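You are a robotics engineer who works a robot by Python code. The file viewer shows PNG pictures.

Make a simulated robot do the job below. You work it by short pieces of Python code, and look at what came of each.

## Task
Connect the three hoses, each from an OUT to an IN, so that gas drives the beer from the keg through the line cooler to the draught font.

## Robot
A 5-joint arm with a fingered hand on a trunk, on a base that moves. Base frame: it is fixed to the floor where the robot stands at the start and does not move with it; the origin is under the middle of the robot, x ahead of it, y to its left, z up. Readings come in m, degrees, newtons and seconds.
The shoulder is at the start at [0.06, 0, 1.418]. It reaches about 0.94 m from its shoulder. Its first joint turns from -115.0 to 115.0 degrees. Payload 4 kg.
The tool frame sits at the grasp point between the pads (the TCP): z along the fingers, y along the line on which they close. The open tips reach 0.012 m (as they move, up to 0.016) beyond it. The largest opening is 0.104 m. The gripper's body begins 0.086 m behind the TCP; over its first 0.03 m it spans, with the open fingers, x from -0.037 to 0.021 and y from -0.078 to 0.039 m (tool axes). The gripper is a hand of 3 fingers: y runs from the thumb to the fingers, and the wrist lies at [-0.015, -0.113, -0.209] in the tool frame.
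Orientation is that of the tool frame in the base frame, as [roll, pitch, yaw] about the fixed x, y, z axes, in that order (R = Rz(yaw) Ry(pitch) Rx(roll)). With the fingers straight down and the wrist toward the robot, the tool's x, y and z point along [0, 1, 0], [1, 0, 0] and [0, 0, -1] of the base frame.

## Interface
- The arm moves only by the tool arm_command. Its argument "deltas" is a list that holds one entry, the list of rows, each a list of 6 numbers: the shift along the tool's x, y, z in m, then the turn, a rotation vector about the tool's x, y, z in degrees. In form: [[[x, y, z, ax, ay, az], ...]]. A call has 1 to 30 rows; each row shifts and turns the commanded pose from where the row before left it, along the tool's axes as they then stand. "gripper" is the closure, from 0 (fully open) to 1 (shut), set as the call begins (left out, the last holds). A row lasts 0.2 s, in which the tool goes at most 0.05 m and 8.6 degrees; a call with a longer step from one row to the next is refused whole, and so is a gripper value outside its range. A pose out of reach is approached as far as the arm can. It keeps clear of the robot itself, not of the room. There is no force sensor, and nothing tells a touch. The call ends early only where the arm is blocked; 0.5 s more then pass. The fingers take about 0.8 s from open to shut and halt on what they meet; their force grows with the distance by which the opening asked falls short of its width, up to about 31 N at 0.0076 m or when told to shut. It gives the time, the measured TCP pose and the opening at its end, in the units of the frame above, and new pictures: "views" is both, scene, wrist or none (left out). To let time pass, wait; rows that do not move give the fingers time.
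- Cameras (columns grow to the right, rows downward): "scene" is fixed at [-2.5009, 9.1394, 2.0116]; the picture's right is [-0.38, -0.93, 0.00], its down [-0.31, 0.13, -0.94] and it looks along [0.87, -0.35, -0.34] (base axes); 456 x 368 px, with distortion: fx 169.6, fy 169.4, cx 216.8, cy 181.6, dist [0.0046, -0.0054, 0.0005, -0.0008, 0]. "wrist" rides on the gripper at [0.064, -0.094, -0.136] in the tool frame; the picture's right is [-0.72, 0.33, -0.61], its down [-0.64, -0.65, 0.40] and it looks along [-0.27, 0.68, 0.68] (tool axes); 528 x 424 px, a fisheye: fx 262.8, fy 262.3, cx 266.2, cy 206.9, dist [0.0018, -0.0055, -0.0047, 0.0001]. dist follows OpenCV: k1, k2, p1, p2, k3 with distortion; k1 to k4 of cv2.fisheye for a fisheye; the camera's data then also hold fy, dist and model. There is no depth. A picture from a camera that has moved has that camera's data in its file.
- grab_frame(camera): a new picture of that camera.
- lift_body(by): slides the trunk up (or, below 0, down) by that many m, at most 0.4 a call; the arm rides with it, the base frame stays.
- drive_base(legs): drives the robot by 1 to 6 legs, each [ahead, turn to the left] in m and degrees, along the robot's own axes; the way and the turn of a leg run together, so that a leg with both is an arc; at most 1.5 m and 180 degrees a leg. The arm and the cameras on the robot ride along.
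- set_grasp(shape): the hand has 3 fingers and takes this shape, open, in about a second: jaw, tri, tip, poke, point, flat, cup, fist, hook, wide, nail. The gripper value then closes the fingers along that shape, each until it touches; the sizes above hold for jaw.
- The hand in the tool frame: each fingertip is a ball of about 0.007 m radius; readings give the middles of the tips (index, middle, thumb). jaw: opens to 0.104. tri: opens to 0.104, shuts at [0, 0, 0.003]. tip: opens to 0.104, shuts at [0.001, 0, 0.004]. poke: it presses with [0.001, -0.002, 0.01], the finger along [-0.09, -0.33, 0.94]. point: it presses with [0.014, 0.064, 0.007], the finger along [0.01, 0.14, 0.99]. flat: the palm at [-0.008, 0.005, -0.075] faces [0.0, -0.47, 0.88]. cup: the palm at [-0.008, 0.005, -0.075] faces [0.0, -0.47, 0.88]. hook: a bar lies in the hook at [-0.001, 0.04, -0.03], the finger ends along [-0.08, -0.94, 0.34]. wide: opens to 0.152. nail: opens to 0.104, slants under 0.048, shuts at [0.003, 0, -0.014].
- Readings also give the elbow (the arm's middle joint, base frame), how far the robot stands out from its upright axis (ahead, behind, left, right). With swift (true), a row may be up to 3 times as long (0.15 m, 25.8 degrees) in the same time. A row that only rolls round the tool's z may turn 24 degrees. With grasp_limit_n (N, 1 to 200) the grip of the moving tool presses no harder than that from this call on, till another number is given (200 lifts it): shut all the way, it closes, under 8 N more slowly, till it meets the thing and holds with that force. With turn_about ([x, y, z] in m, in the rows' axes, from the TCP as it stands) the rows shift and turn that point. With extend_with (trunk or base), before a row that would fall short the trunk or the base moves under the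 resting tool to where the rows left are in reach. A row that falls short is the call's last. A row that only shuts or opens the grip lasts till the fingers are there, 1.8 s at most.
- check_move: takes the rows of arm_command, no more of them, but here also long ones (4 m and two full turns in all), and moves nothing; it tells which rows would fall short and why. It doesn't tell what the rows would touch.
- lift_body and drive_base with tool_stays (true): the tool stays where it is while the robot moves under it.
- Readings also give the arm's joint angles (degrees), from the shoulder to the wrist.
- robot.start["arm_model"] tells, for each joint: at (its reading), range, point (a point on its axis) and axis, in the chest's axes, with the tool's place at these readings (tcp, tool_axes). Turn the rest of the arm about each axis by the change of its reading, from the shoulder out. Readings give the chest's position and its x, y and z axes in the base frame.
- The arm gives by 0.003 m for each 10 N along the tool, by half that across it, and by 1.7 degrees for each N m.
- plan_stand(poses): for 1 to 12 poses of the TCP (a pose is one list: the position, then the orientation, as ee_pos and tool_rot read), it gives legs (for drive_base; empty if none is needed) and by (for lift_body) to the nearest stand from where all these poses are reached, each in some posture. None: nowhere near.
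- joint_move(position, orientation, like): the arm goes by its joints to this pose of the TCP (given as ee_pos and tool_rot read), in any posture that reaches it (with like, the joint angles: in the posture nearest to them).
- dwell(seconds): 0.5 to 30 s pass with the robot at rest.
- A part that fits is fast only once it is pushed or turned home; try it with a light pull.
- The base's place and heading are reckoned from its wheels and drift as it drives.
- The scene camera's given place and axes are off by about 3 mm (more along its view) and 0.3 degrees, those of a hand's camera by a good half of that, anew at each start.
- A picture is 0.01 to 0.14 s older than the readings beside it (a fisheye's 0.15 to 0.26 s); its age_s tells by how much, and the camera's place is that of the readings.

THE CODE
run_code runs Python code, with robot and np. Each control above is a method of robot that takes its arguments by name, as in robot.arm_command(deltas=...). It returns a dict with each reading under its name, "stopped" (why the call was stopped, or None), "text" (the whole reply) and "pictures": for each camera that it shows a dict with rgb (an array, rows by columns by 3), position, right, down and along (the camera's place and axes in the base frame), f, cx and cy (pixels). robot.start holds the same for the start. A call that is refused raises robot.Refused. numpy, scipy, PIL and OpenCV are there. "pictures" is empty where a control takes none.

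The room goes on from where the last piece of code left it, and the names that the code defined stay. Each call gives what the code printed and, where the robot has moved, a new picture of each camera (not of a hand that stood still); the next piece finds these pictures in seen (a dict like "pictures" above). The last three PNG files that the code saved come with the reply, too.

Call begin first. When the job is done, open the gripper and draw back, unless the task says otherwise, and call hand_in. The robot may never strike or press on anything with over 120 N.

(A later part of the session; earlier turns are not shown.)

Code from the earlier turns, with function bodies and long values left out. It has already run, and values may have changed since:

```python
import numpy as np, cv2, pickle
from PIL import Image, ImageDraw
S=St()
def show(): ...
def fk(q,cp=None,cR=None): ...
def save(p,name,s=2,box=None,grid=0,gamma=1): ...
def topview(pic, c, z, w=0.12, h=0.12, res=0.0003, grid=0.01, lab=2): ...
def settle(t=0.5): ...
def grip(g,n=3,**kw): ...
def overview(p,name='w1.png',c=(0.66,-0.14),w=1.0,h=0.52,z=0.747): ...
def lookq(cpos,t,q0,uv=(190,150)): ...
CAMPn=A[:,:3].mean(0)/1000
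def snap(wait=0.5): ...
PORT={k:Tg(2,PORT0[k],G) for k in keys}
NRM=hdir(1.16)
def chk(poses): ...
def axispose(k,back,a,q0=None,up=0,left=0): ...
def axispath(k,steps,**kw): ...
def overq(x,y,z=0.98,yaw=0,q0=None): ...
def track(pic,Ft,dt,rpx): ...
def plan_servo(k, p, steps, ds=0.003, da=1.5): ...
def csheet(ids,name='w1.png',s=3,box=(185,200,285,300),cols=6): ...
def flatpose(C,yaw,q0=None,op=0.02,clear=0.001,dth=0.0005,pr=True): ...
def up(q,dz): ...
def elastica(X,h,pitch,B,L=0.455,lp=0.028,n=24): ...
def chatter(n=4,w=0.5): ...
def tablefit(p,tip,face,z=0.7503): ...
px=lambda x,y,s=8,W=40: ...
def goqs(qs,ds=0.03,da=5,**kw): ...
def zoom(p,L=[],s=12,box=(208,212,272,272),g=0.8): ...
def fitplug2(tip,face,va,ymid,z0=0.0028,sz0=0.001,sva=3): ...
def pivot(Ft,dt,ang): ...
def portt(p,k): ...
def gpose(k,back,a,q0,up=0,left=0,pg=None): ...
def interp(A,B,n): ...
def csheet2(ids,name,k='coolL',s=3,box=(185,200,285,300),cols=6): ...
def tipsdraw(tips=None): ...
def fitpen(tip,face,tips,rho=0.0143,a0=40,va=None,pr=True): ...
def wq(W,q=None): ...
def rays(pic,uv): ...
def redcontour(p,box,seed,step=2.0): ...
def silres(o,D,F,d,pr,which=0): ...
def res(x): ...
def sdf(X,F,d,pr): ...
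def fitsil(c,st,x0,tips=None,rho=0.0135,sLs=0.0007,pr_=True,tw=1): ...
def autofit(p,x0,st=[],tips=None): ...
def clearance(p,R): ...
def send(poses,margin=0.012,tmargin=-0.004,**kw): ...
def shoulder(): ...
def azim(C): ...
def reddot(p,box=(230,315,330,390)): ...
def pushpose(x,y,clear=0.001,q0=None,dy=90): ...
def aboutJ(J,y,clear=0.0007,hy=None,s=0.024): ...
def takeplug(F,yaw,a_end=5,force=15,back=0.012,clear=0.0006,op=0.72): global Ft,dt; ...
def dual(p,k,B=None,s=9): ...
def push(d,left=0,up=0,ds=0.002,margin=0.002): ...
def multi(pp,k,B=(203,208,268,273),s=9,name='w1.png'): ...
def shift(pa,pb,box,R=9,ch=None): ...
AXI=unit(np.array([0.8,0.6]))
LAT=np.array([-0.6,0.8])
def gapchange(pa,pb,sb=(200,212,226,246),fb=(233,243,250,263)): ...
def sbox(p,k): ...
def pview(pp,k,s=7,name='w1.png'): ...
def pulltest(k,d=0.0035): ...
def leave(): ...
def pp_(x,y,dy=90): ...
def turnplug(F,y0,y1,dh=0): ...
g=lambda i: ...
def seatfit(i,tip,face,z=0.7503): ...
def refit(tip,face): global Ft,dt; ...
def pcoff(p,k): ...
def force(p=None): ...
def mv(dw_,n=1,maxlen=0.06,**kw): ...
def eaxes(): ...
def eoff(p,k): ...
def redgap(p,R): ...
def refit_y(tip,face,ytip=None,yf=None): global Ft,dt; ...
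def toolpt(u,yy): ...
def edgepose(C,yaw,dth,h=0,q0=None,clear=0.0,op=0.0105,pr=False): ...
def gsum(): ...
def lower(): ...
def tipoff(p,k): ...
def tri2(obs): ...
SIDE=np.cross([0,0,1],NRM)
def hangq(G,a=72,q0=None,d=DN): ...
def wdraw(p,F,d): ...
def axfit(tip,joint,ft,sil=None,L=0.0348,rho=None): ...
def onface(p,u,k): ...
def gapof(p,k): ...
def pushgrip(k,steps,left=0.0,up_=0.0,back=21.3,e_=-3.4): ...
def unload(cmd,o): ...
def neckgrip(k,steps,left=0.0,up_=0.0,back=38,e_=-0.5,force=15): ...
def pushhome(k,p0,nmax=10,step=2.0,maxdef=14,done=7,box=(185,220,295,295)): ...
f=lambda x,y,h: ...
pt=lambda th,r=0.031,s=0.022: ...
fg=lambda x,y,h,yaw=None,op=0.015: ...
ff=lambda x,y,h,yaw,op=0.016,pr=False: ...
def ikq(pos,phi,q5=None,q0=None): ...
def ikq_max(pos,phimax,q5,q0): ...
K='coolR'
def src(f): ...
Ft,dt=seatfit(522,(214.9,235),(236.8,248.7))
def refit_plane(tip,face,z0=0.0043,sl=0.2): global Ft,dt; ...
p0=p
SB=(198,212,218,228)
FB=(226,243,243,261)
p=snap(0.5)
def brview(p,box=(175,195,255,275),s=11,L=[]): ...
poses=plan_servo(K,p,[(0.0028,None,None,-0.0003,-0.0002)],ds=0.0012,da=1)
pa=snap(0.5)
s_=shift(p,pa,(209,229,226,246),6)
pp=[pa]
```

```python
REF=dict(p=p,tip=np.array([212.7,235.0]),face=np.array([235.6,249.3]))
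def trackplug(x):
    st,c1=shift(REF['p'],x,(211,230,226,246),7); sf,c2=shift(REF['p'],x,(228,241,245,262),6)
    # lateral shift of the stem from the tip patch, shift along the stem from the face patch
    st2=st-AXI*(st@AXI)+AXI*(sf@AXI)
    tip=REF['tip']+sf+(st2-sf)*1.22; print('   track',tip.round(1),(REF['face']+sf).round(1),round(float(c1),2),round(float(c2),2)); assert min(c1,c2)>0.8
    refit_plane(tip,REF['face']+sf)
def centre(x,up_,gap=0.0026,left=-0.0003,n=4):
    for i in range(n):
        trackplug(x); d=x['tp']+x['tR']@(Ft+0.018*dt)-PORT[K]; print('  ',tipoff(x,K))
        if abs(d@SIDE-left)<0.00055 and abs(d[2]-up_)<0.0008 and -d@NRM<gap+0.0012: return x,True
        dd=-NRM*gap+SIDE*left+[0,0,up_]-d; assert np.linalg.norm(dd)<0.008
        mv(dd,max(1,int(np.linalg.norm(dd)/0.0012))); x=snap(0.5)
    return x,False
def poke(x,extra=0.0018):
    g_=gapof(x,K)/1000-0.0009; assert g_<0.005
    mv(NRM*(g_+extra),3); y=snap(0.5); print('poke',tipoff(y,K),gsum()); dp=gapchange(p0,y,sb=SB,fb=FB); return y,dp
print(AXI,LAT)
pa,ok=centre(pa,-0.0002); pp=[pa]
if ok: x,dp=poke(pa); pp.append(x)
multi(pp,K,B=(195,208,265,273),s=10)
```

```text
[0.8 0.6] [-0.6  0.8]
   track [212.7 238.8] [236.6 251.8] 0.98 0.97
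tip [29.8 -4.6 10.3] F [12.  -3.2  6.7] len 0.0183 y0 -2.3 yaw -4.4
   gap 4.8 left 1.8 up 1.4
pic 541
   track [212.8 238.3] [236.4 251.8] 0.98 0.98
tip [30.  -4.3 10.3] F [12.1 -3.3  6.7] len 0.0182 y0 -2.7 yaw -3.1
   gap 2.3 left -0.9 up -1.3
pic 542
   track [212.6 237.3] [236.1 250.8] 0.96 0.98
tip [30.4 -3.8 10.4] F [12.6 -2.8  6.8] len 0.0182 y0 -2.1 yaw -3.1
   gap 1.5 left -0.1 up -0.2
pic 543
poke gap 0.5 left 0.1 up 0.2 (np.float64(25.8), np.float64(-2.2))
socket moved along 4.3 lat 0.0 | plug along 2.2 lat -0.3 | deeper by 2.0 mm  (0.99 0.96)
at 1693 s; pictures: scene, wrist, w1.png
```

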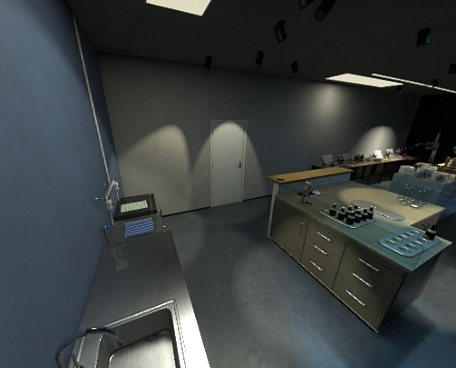

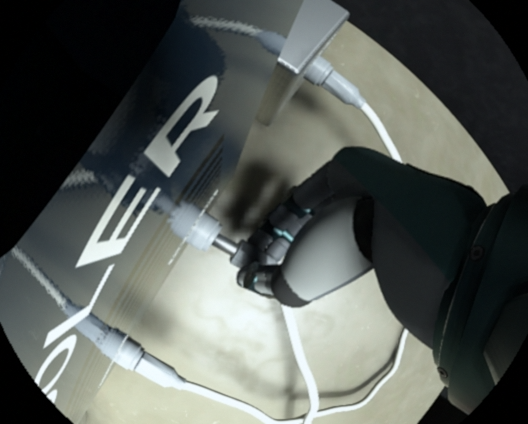

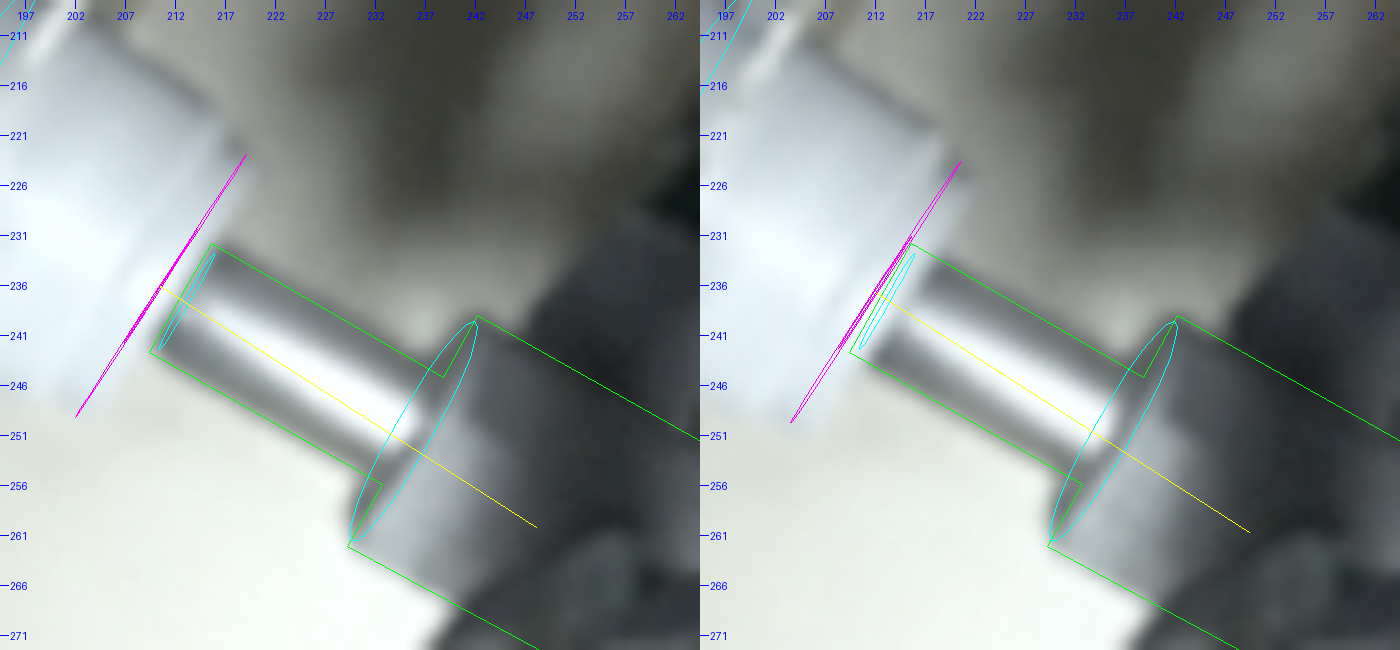

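```python
pp=[x]; g0=gapof(x,K); c_=0
for i in range(3):
    mv(NRM*0.002,1); c_+=2; y=snap(0.5); pp.append(y); sf,c2=shift(x,y,(230,243,247,264),6)
    print(c_,tipoff(y,K),gsum(),'plug shift',sf,round(float(c2),2),'cam z',y['position'][2].round(4))
    if c_-(g0-gapof(y,K))>3 or sf@AXI>2.5: break
multi(pp,K,B=(200,208,265,273),s=7)
```

```text
pic 544
2 gap -2.4 left 0.5 up -0.0 (np.float64(25.8), np.float64(-2.2)) plug shift [0. 0.] 1.0 cam z 0.9757
pic 545
4 gap -2.9 left 0.1 up 0.7 (np.float64(26.0), np.float64(-1.8)) plug shift [0.25 0.25] 0.99 cam z 0.9764
pic 546
6 gap -4.0 left -0.5 up -0.4 (np.float64(27.6), np.float64(-2.3)) plug shift [0.75 0.75] 0.97 cam z 0.9753
at 1696 s; pictures: scene, wrist, w1.png
```

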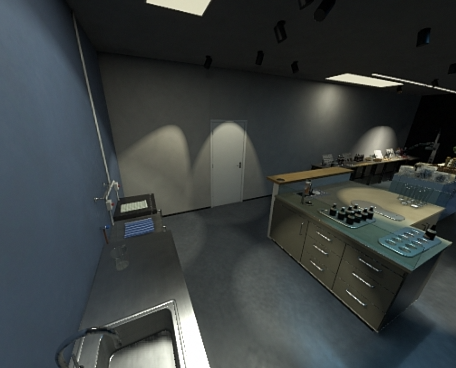

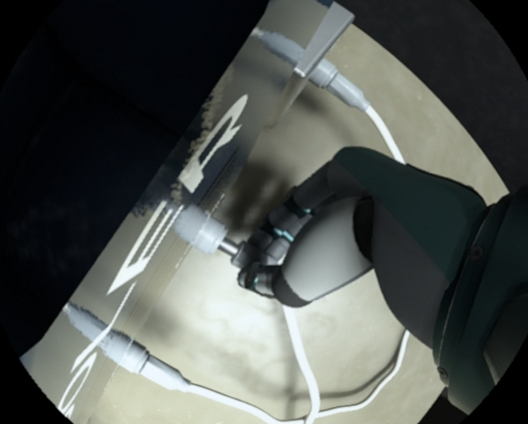

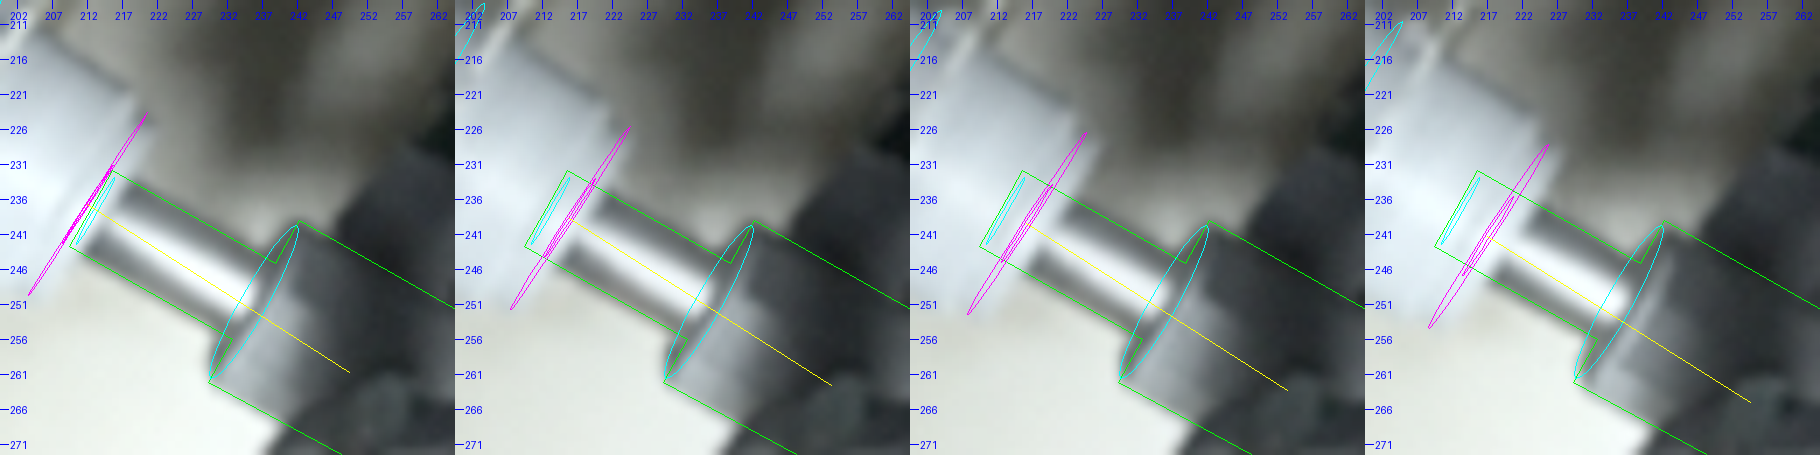

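```python
G=np.array([0,-0.0021,0.0043])
def goff(p): 
    d=p['tp']+p['tR']@G-PORT[K]; return np.round([-d@NRM*1000,d@SIDE*1000,d[2]*1000],1)
print(goff(y), 'dir',(y['tR']@dt).round(3))
pp=[y]
for i in range(2):
    mv(NRM*0.0018+SIDE*0.0006+np.array([0,0,0.0009]),1); z_=snap(0.5); pp.append(z_); sf,c2=shift(x,z_,(230,243,247,264),6)
    print(goff(z_),tipoff(z_,K),gsum(),'plug shift',sf,round(float(c2),2),'cam z',z_['position'][2].round(4))
    if sf@AXI>3: break
multi(pp,K,B=(200,208,265,273),s=8)
```

```text
[27.1 -2.1 -1.5] dir [0.997 0.069 0.034]
pic 547
[26.4 -2.3 -1. ] gap -4.6 left -0.7 up -0.1 (np.float64(25.8), np.float64(-2.1)) plug shift [1.  0.5] 0.96 cam z 0.9756
pic 548
[22.   0.3  0.3] gap -9.0 left 1.9 up 1.3 (np.float64(25.7), np.float64(-1.8)) plug shift [ 0.  -1.5] 0.95 cam z 0.977
at 1698 s; pictures: scene, wrist, w1.png
```

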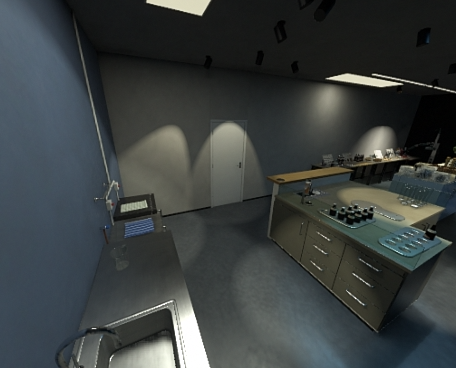

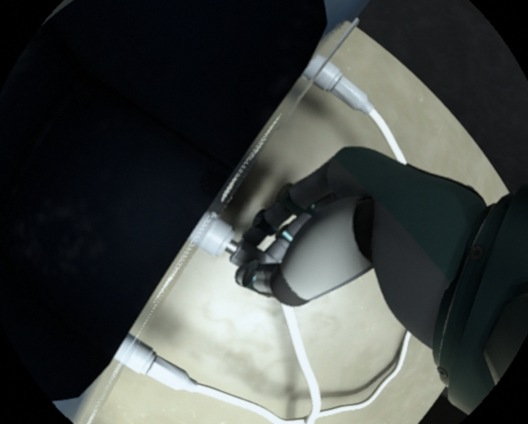

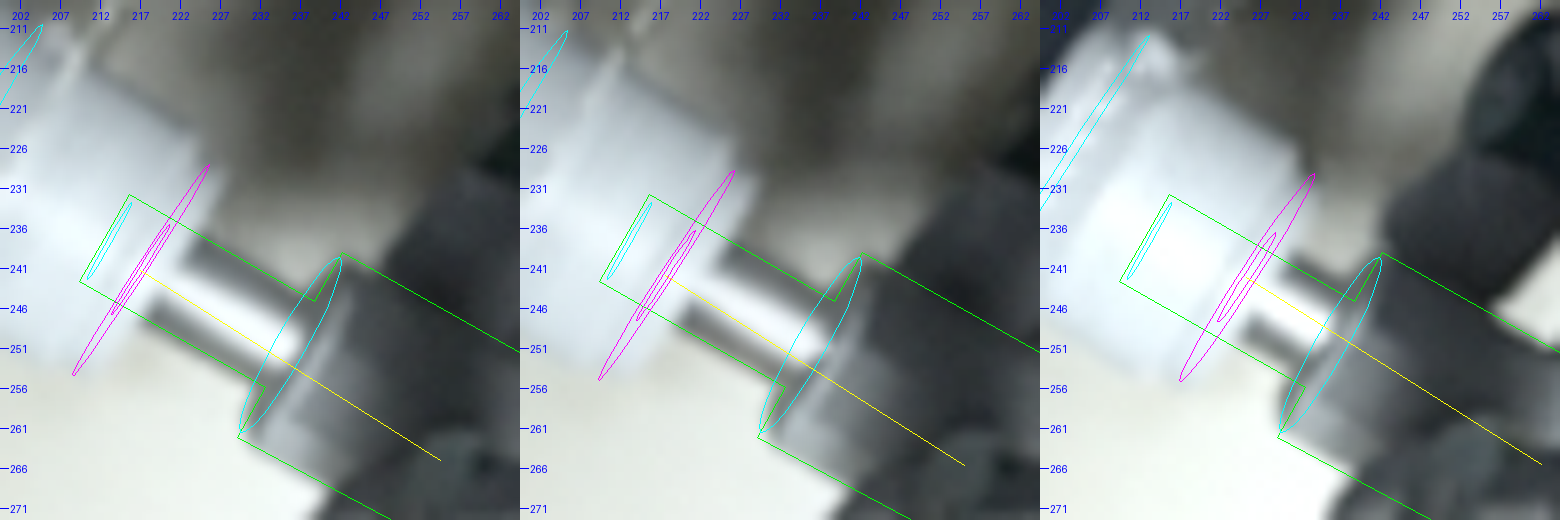

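```python
pp=[z_]; x=z_
for i in range(2):
    mv(NRM*0.0016+np.array([0,0,0.0005]),1); z_=snap(0.5); pp.append(z_); sf,c2=shift(x,z_,(236,245,250,264),6)
    print(goff(z_),tipoff(z_,K),gsum(),'plug shift',sf,round(float(c2),2),'cam z',z_['position'][2].round(4))
    if sf@AXI>2: break
multi(pp,K,B=(200,208,265,273),s=8)
```

```text
pic 549
[21.6 -0.5  0.5] gap -9.4 left 1.2 up 1.5 (np.float64(25.6), np.float64(-1.9)) plug shift [0.   0.25] 1.0 cam z 0.9773
pic 550
[20.3  0.2  0.7] gap -10.7 left 1.8 up 1.7 (np.float64(25.7), np.float64(-1.8)) plug shift [0.75 0.25] 0.95 cam z 0.9774
at 1700 s; pictures: scene, wrist, w1.png
```

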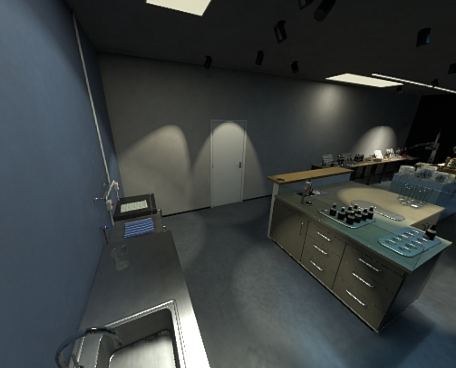

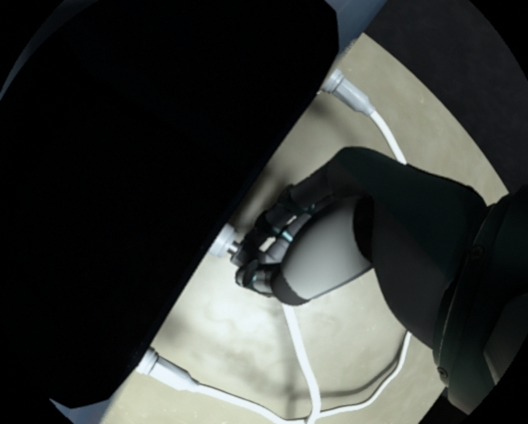

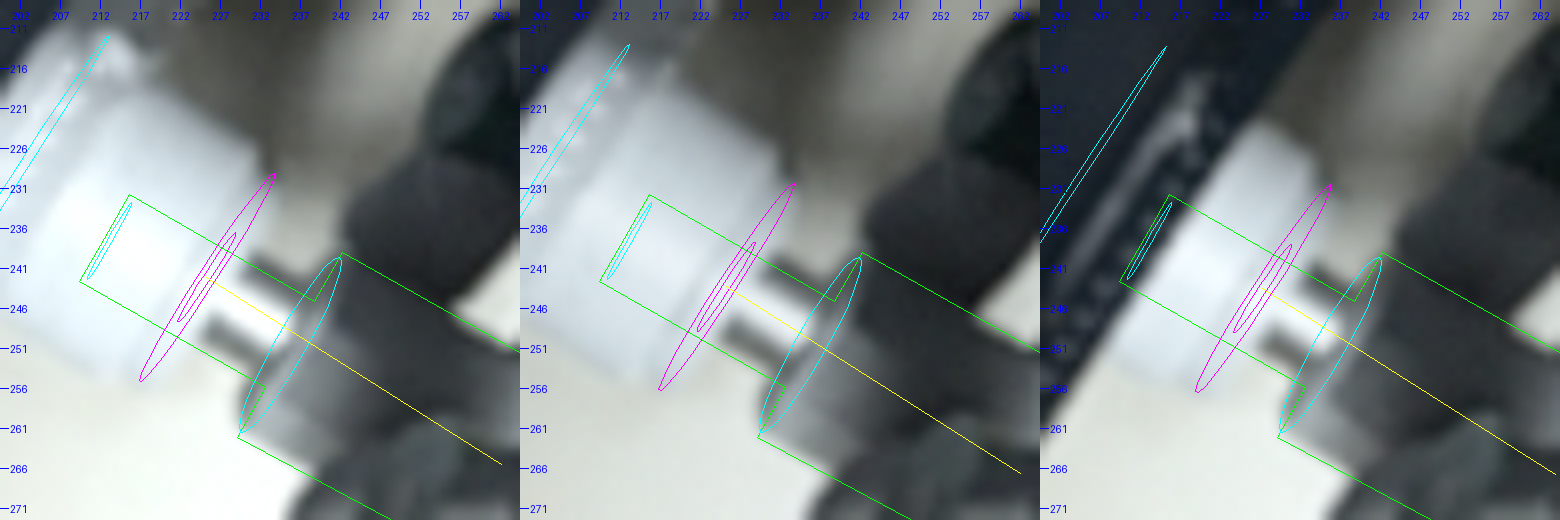

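```python
mv(-NRM*0.0009,1); grip(0.80,4); a_=snap(0.5); print(S.op,gsum(),goff(a_))
mv(-NRM*0.006,3); b_=snap(0.5); print(goff(b_))
multi([z_,a_,b_],K,B=(200,208,285,288),s=7)
```

```text
opening 0.0231 [ 0.006   0.0182  0.0033 -0.0112  0.0165  0.0028  0.0004 -0.0194  0.0031]
pic 551
0.0231 (np.float64(36.8), np.float64(-1.0)) [18.6 -0.7  1.8]
pic 552
[24.5 -1.6  1.5]
at 1704 s; pictures: scene, wrist, w1.png
```

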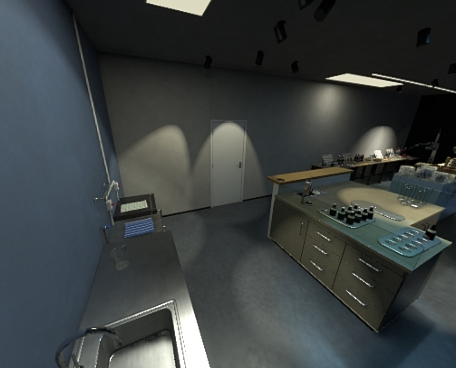

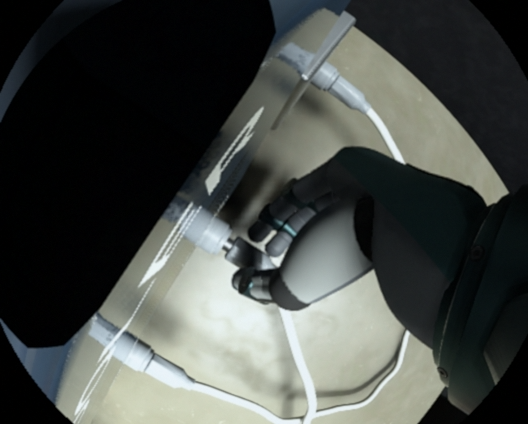

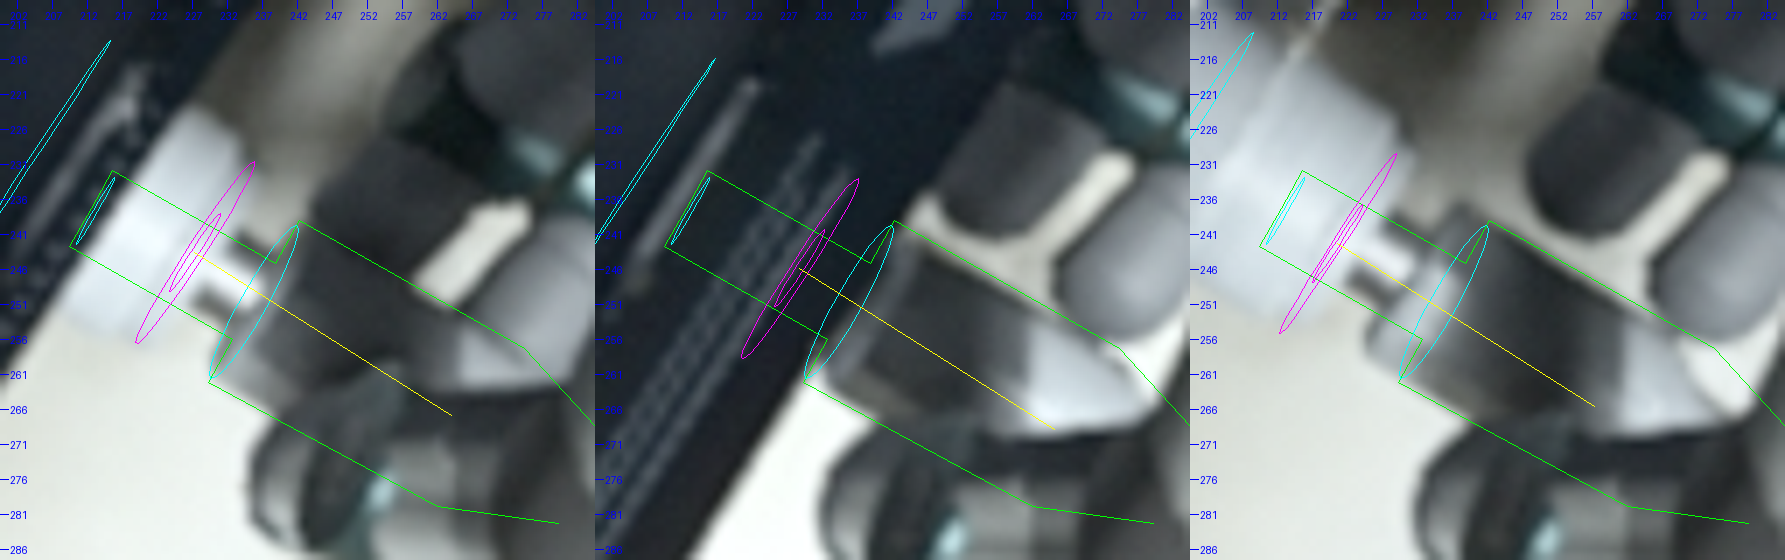

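```python
grip(0.66,3)
steps=[(0.028,12),(0.029,25),(0.031,42),(0.034,58),(0.036,70),(0.038,78)]
poses,q=axispath(K,steps,up=0.0005,left=-0.001)
cl=np.array([clearance(*P_) for P_ in poses]); print(cl.min(0),len(poses),q.round(1))
qq=S.q
for b,a in steps:
    qq=axispose(K,b,a,qq,up=0.0005,left=-0.001); P_,R_=fk(qq); print(b,a,qq.round(1),R_[:,0].round(2),R_[:,1].round(2),np.round(clearance(P_,R_),4))
chk(poses)
```

```text
opening 0.0339 [ 0.0063  0.0256  0.0037 -0.0103  0.0249  0.0042  0.     -0.0247  0.0027]
[-0.0013  0.0194] 22 [ 12.5  94.3  73.6 -41.7 137.4]
0.028 12 [14.3 94.9 38.1 37.1 81. ] [ 0.98 -0.1   0.17] [ 0.01 -0.82 -0.57] [-0.0013  0.041 ]
0.029 25 [14.2 87.7 57.8 13.9 88.7] [ 0.91 -0.22  0.35] [ 0.01 -0.83 -0.56] [0.0212 0.0414]
0.031 42 [ 14.   86.5  69.9 -10.1  99.8] [ 0.75 -0.37  0.55] [ 0.01 -0.82 -0.58] [0.0297 0.0382]
0.034 58 [ 13.6  89.4  74.  -28.  112.9] [ 0.54 -0.54  0.65] [ 0.01 -0.76 -0.65] [0.0357 0.0355]
0.036 70 [ 13.   92.6  74.  -37.5 126.1] [ 0.35 -0.69  0.63] [ 0.01 -0.67 -0.75] [0.0384 0.026 ]
0.038 78 [ 12.5  94.3  73.6 -41.7 137.4] [ 0.22 -0.81  0.55] [ 0.01 -0.56 -0.83] [0.0404 0.0194]
every row is in reach
at 1705 s; pictures: scene, wrist
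```

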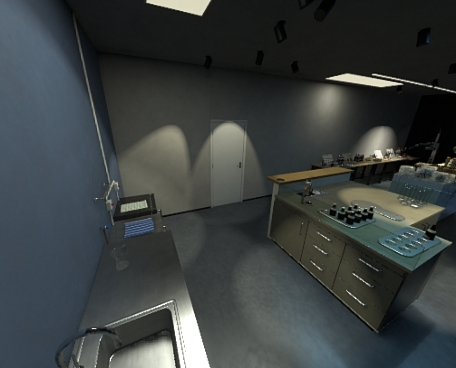

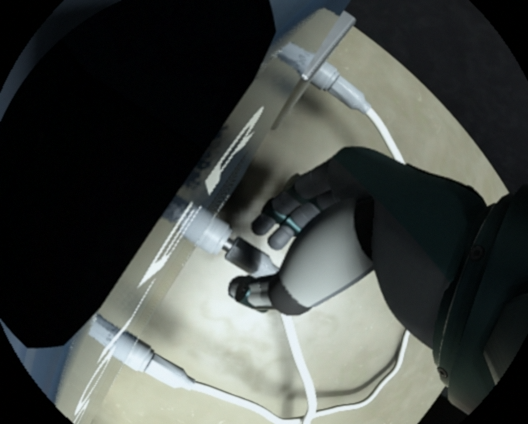

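```python
poses,q=axispath(K,steps[:4],up=0.0005,left=-0.001); send(poses,margin=0.005); p=snap(0.5); print(pcoff(p,K))
Image.fromarray(zoom(p,portt(p,K),6,(170,190,320,330),0.8)).save('w1.png')
```

```text
err mm [-0.5  0.5 -0.4] deg [-0.28  0.02  0.16]
pic 553
[34.6 -0.4  0.3]
at 1709 s; pictures: scene, wrist, w1.png
```

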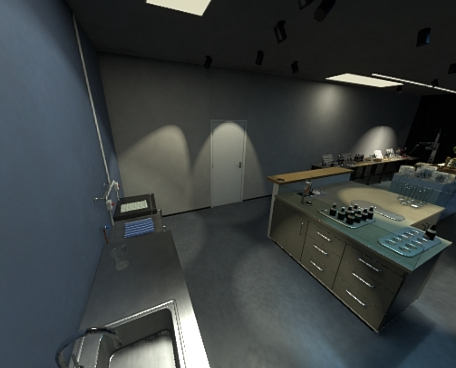

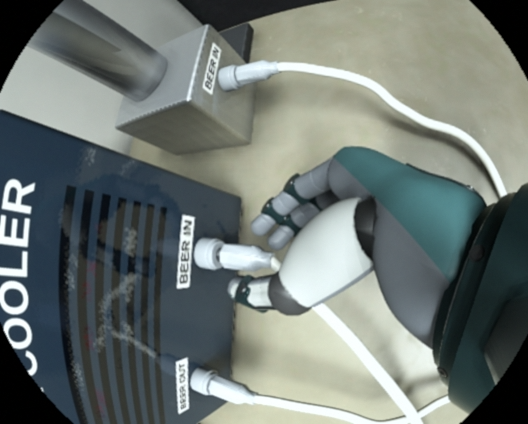

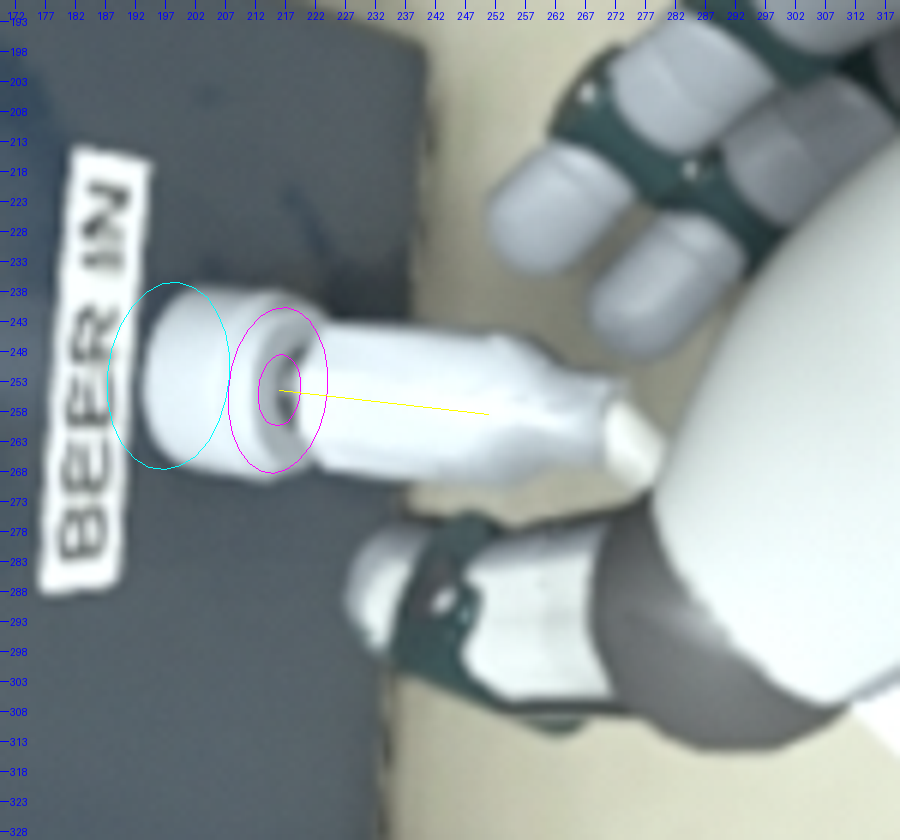

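```python
p0=neckgrip(K,steps[4:],left=-0.001,up_=0.0003)
print(np.array(S.r['fingertips']))
```

```text
[0.0371 0.0192] [ 12.5  94.4  73.6 -41.6 137.4]
  err mm [0.6 0.7 0.4] deg [ 0.24 -0.16 -0.26]
pic 554
pic 555
free [36.9  0.4  1.4] target [38.   0.5  1.3]
opening 0.0073 [ 0.0069  0.01    0.0041 -0.0117  0.0073  0.0031 -0.0002 -0.0134  0.003 ]
pic 556
[ 0.6 -0.6 -0.2]
opening 0.0072 [ 0.0056  0.0085  0.0038 -0.0109  0.0084  0.0044  0.0011 -0.013   0.0031]
pic 557
[ 0.8 -0.7  0.2]
[[ 0.0056  0.0085  0.0038]
 [-0.0109  0.0084  0.0044]
 [ 0.0011 -0.013   0.0031]]
at 1716 s; pictures: scene, wrist, w1.png
```

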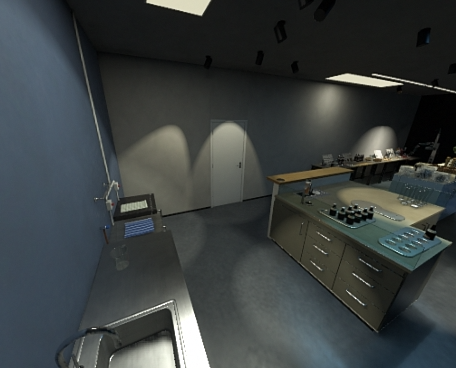

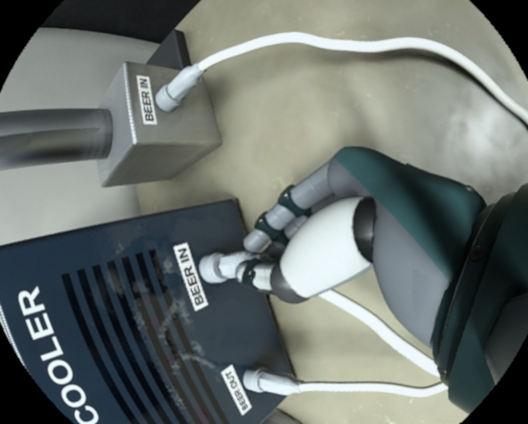

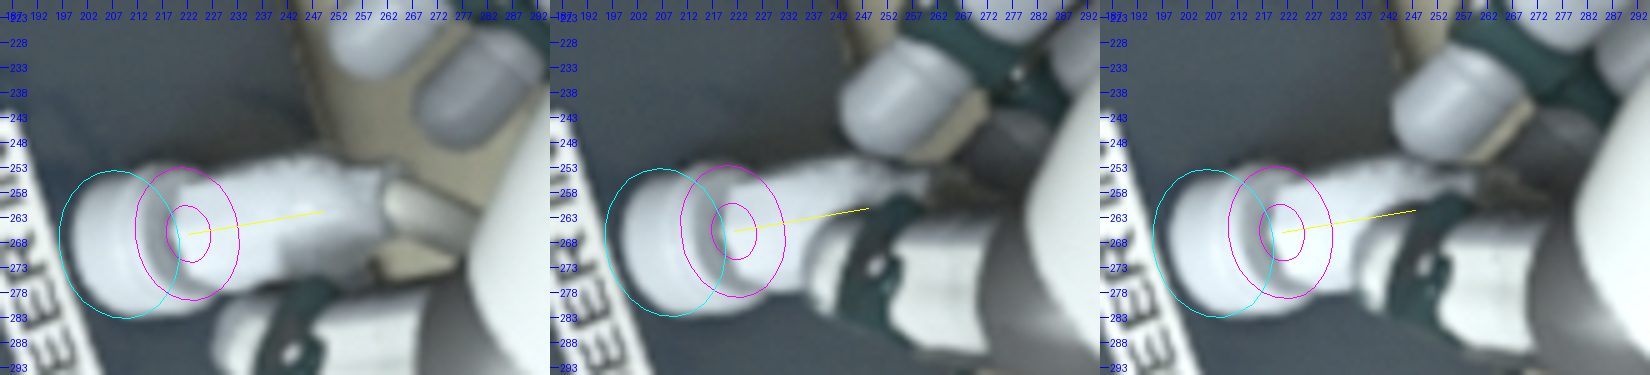

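```python
grip(1,2,grasp_limit_n=25); p0=snap(0); cmd,o=pushhome(K,p0)
```

```text
opening 0.0058 [ 0.0056  0.0085  0.0038 -0.0109  0.0084  0.0044  0.0011 -0.013   0.0031]
pic 558
pic 559
[ 2.  -0.2  0. ] moved 0.2 e -0.2 y 0.2 0.0058 [ 0.0085  0.0084 -0.013 ]
pic 560
[ 4.  -0.4  0. ] moved 0.1 e -0.1 y 0.1 0.0058 [ 0.0085  0.0084 -0.0129]
pic 561
[ 6.  -0.6  0. ] moved 0.5 e -0.6 y 0.2 0.0058 [ 0.0085  0.0084 -0.0129]
pic 562
[ 8.  -0.8  0. ] moved 1.3 e -0.4 y 0.8 0.0059 [ 0.0085  0.0084 -0.0129]
pic 563
[10. -1.  0.] moved 1.7 e -0.6 y 0.4 0.0059 [ 0.0085  0.0084 -0.0129]
pic 564
[12.  -1.2  0. ] moved 1.9 e 0.6 y 0.7 0.0063 [ 0.0085  0.0084 -0.0129]
pic 565
[14.  -1.4  0. ] moved 5.6 e -0.3 y 0.6 0.0063 [ 0.0085  0.0084 -0.0129]
pic 566
[16.  -1.6  0. ] moved 5.7 e -0.4 y 0.7 0.0061 [ 0.0085  0.0084 -0.0129]
pic 567
[18.  -1.8  0. ] moved 6.1 e -0.6 y 0.8 0.0065 [ 0.009   0.0084 -0.0142]
pic 568
[20. -2.  0.] moved 6.4 e -0.9 y 0.9 0.0069 [ 0.009   0.007  -0.0142]
at 1721 s; pictures: scene, wrist, w1.png
```

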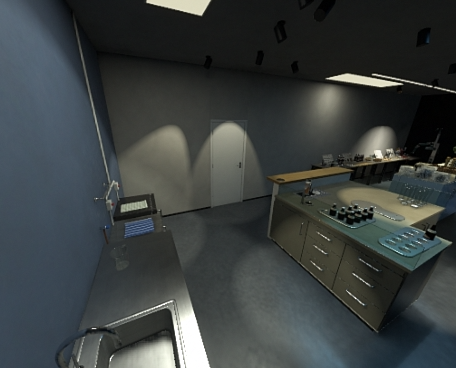

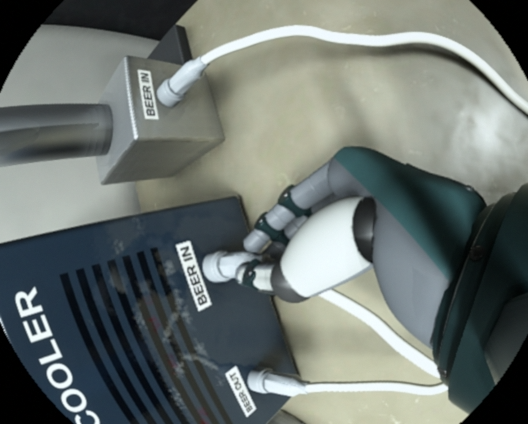

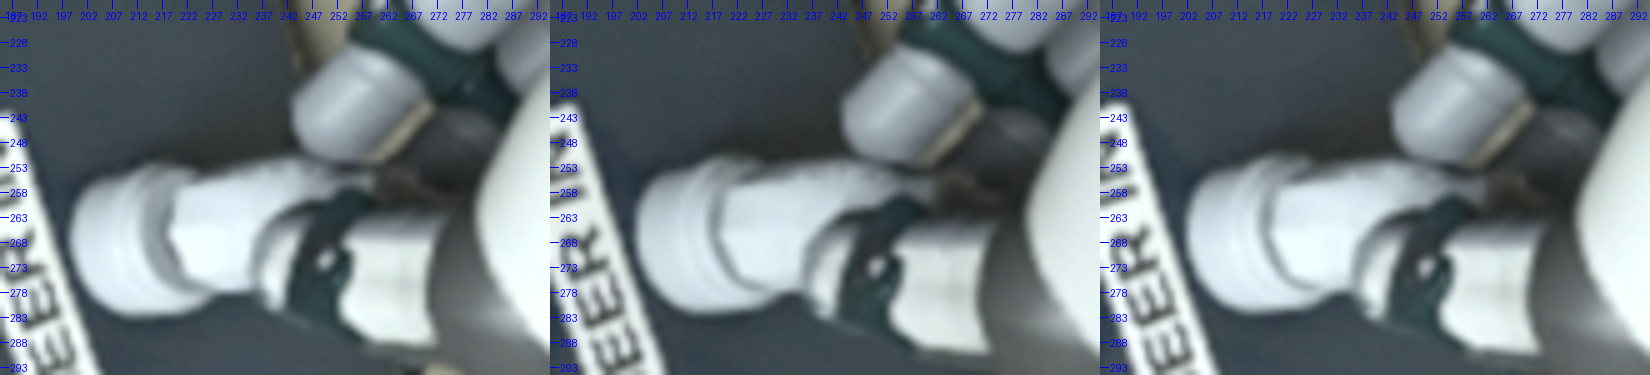

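```python
p=unload(cmd,o); print(pcoff(p,K))
Image.fromarray(zoom(p,[],7,(185,220,295,295),0.9)).save('w1.png')
poses,q=axispath(K,[(0.028,72),(0.017,62)],up=0.0003,left=-0.0005); print(np.array([clearance(*P_) for P_ in poses]).min(0)); send(poses,margin=0.005); settle()
pulltest(K)
```

```text
opening 0.0354 [ 0.0063  0.0254  0.0037 -0.0107  0.0249  0.0041 -0.0002 -0.0264  0.0032]
pic 569
[31.  -1.3 -1.2]
[0.0196 0.0204]
  err mm [-0.5  0.2 -0.7] deg [ 0.17 -0.12  0.04]
opening 0.0122 [ 0.0055  0.0118  0.0045 -0.0108  0.0116  0.0041 -0.0002 -0.0153  0.0029]
opening 0.0099 [ 0.0048  0.0105  0.0042 -0.0108  0.0116  0.0041  0.0015 -0.0132  0.0026]
pic 570
pic 571
opening 0.0388 [ 0.0064  0.0262  0.0041 -0.0111  0.0262  0.0045 -0.001  -0.0267  0.0037]
pic 572
pull 3.5 mm commanded, hand moved 0.4
at 1733 s; pictures: scene, wrist, w1.png, w2.png
```

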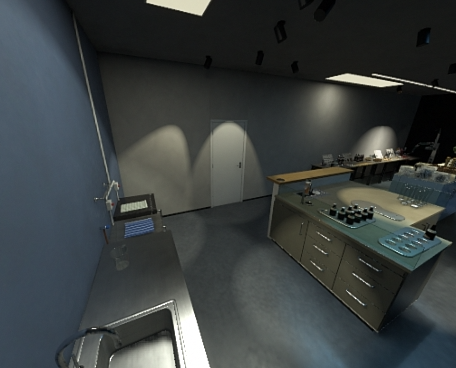

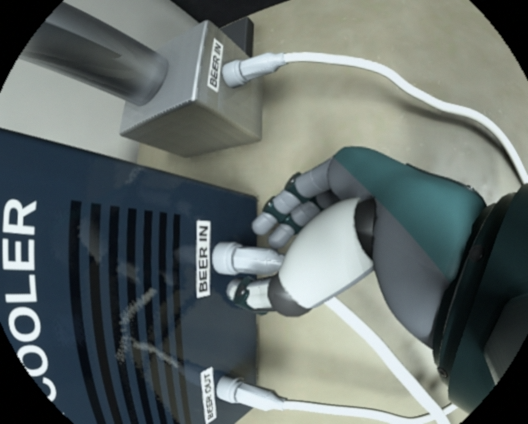

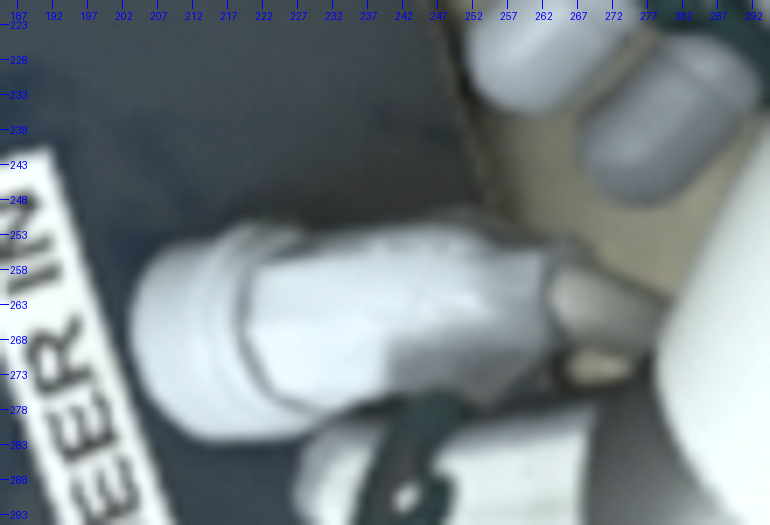

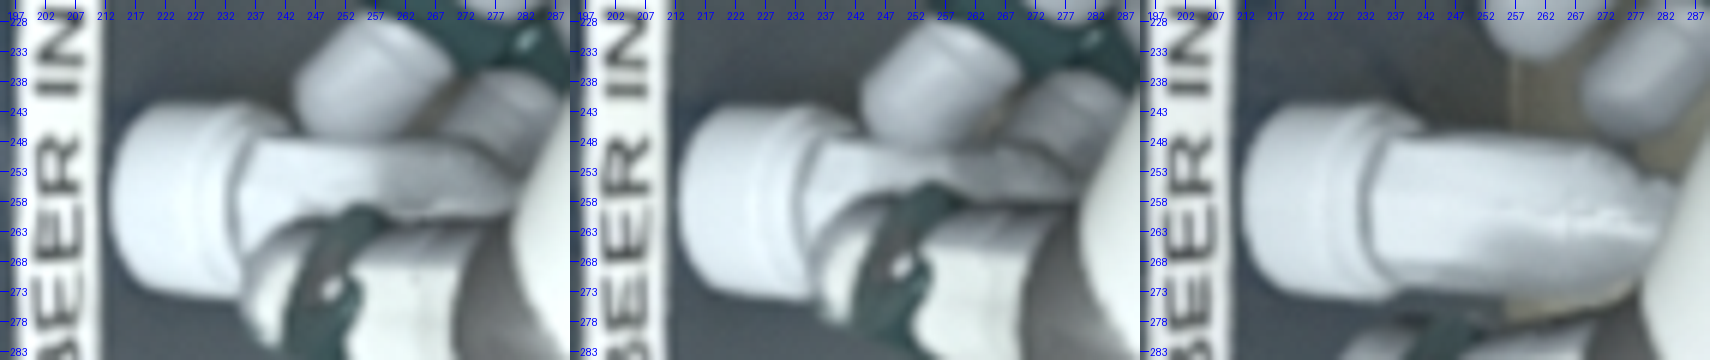

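```python
leave(); settle(); show()
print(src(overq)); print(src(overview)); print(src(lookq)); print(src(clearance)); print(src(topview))
```

```text
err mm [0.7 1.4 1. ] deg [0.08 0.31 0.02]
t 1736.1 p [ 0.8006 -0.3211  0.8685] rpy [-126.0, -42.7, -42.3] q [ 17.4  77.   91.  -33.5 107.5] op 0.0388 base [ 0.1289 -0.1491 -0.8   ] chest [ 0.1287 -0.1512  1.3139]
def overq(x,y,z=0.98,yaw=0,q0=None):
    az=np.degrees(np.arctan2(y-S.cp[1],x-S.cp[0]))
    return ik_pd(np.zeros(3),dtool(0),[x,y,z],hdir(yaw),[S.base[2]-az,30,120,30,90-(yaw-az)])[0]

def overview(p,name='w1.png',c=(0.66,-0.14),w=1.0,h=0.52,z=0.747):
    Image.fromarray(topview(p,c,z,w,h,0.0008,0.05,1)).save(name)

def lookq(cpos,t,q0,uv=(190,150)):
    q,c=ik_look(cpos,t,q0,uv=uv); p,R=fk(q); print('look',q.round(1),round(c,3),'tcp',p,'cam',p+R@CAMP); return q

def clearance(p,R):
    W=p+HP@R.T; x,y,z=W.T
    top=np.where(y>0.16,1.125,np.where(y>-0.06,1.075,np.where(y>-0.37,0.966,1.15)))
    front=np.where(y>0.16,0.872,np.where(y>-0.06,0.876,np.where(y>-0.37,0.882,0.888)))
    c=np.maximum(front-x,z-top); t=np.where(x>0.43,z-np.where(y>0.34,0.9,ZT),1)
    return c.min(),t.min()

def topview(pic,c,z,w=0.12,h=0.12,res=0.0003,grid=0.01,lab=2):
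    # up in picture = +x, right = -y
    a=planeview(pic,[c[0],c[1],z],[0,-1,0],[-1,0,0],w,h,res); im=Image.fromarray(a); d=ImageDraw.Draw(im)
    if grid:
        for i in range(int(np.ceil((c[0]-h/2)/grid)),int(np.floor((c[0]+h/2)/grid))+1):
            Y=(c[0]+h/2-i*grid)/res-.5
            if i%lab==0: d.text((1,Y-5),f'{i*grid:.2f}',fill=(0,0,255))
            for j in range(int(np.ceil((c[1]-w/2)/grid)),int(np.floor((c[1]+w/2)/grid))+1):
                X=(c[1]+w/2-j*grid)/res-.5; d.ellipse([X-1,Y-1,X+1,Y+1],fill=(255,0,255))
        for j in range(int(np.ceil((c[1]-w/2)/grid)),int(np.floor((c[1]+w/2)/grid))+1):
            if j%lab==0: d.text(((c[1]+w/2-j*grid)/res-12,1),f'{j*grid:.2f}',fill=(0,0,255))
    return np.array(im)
at 1736 s; pictures: scene, wrist
```

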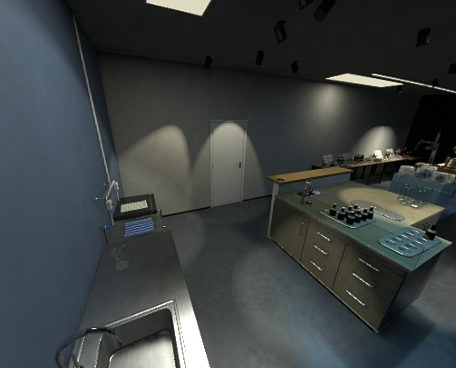

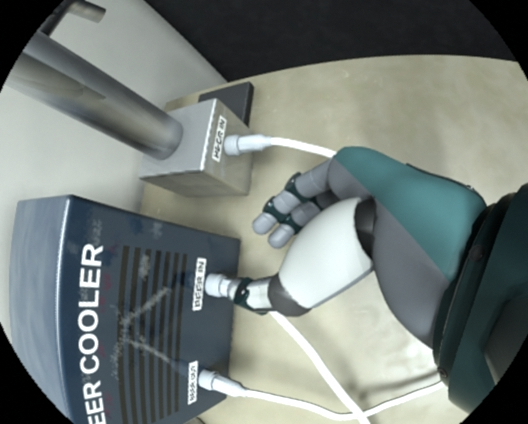

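```python
q1=overq(0.68,-0.25,0.97,yaw=20); q2=overq(0.60,-0.12,0.98,yaw=60)
for q in (q1,q2):
    P_,R_=fk(q); print(q.round(1),P_.round(3),np.round(clearance(P_,R_),3),(P_+R_@CAMPn).round(3))
goqs([S.q,q1,q2]); p=snap(0.5); overview(p,c=(0.62,-0.08),w=1.0,h=0.56); save(p,'w2.png',s=2)
```

```text
[14.8 52.7 96.2 31.1 54.4] [ 0.68 -0.25  0.97] [0.149 0.207] [ 0.743 -0.234  1.135]
[ -1.   44.6 113.   22.3  30.2] [ 0.6  -0.12  0.98] [0.187 0.217] [ 0.638 -0.068  1.145]
  err mm [-0.3  1.4 -2.8] deg [-0.05 -0.09 -0.2 ]
pic 573
at 1742 s; pictures: scene, wrist, w1.png, w2.png
```

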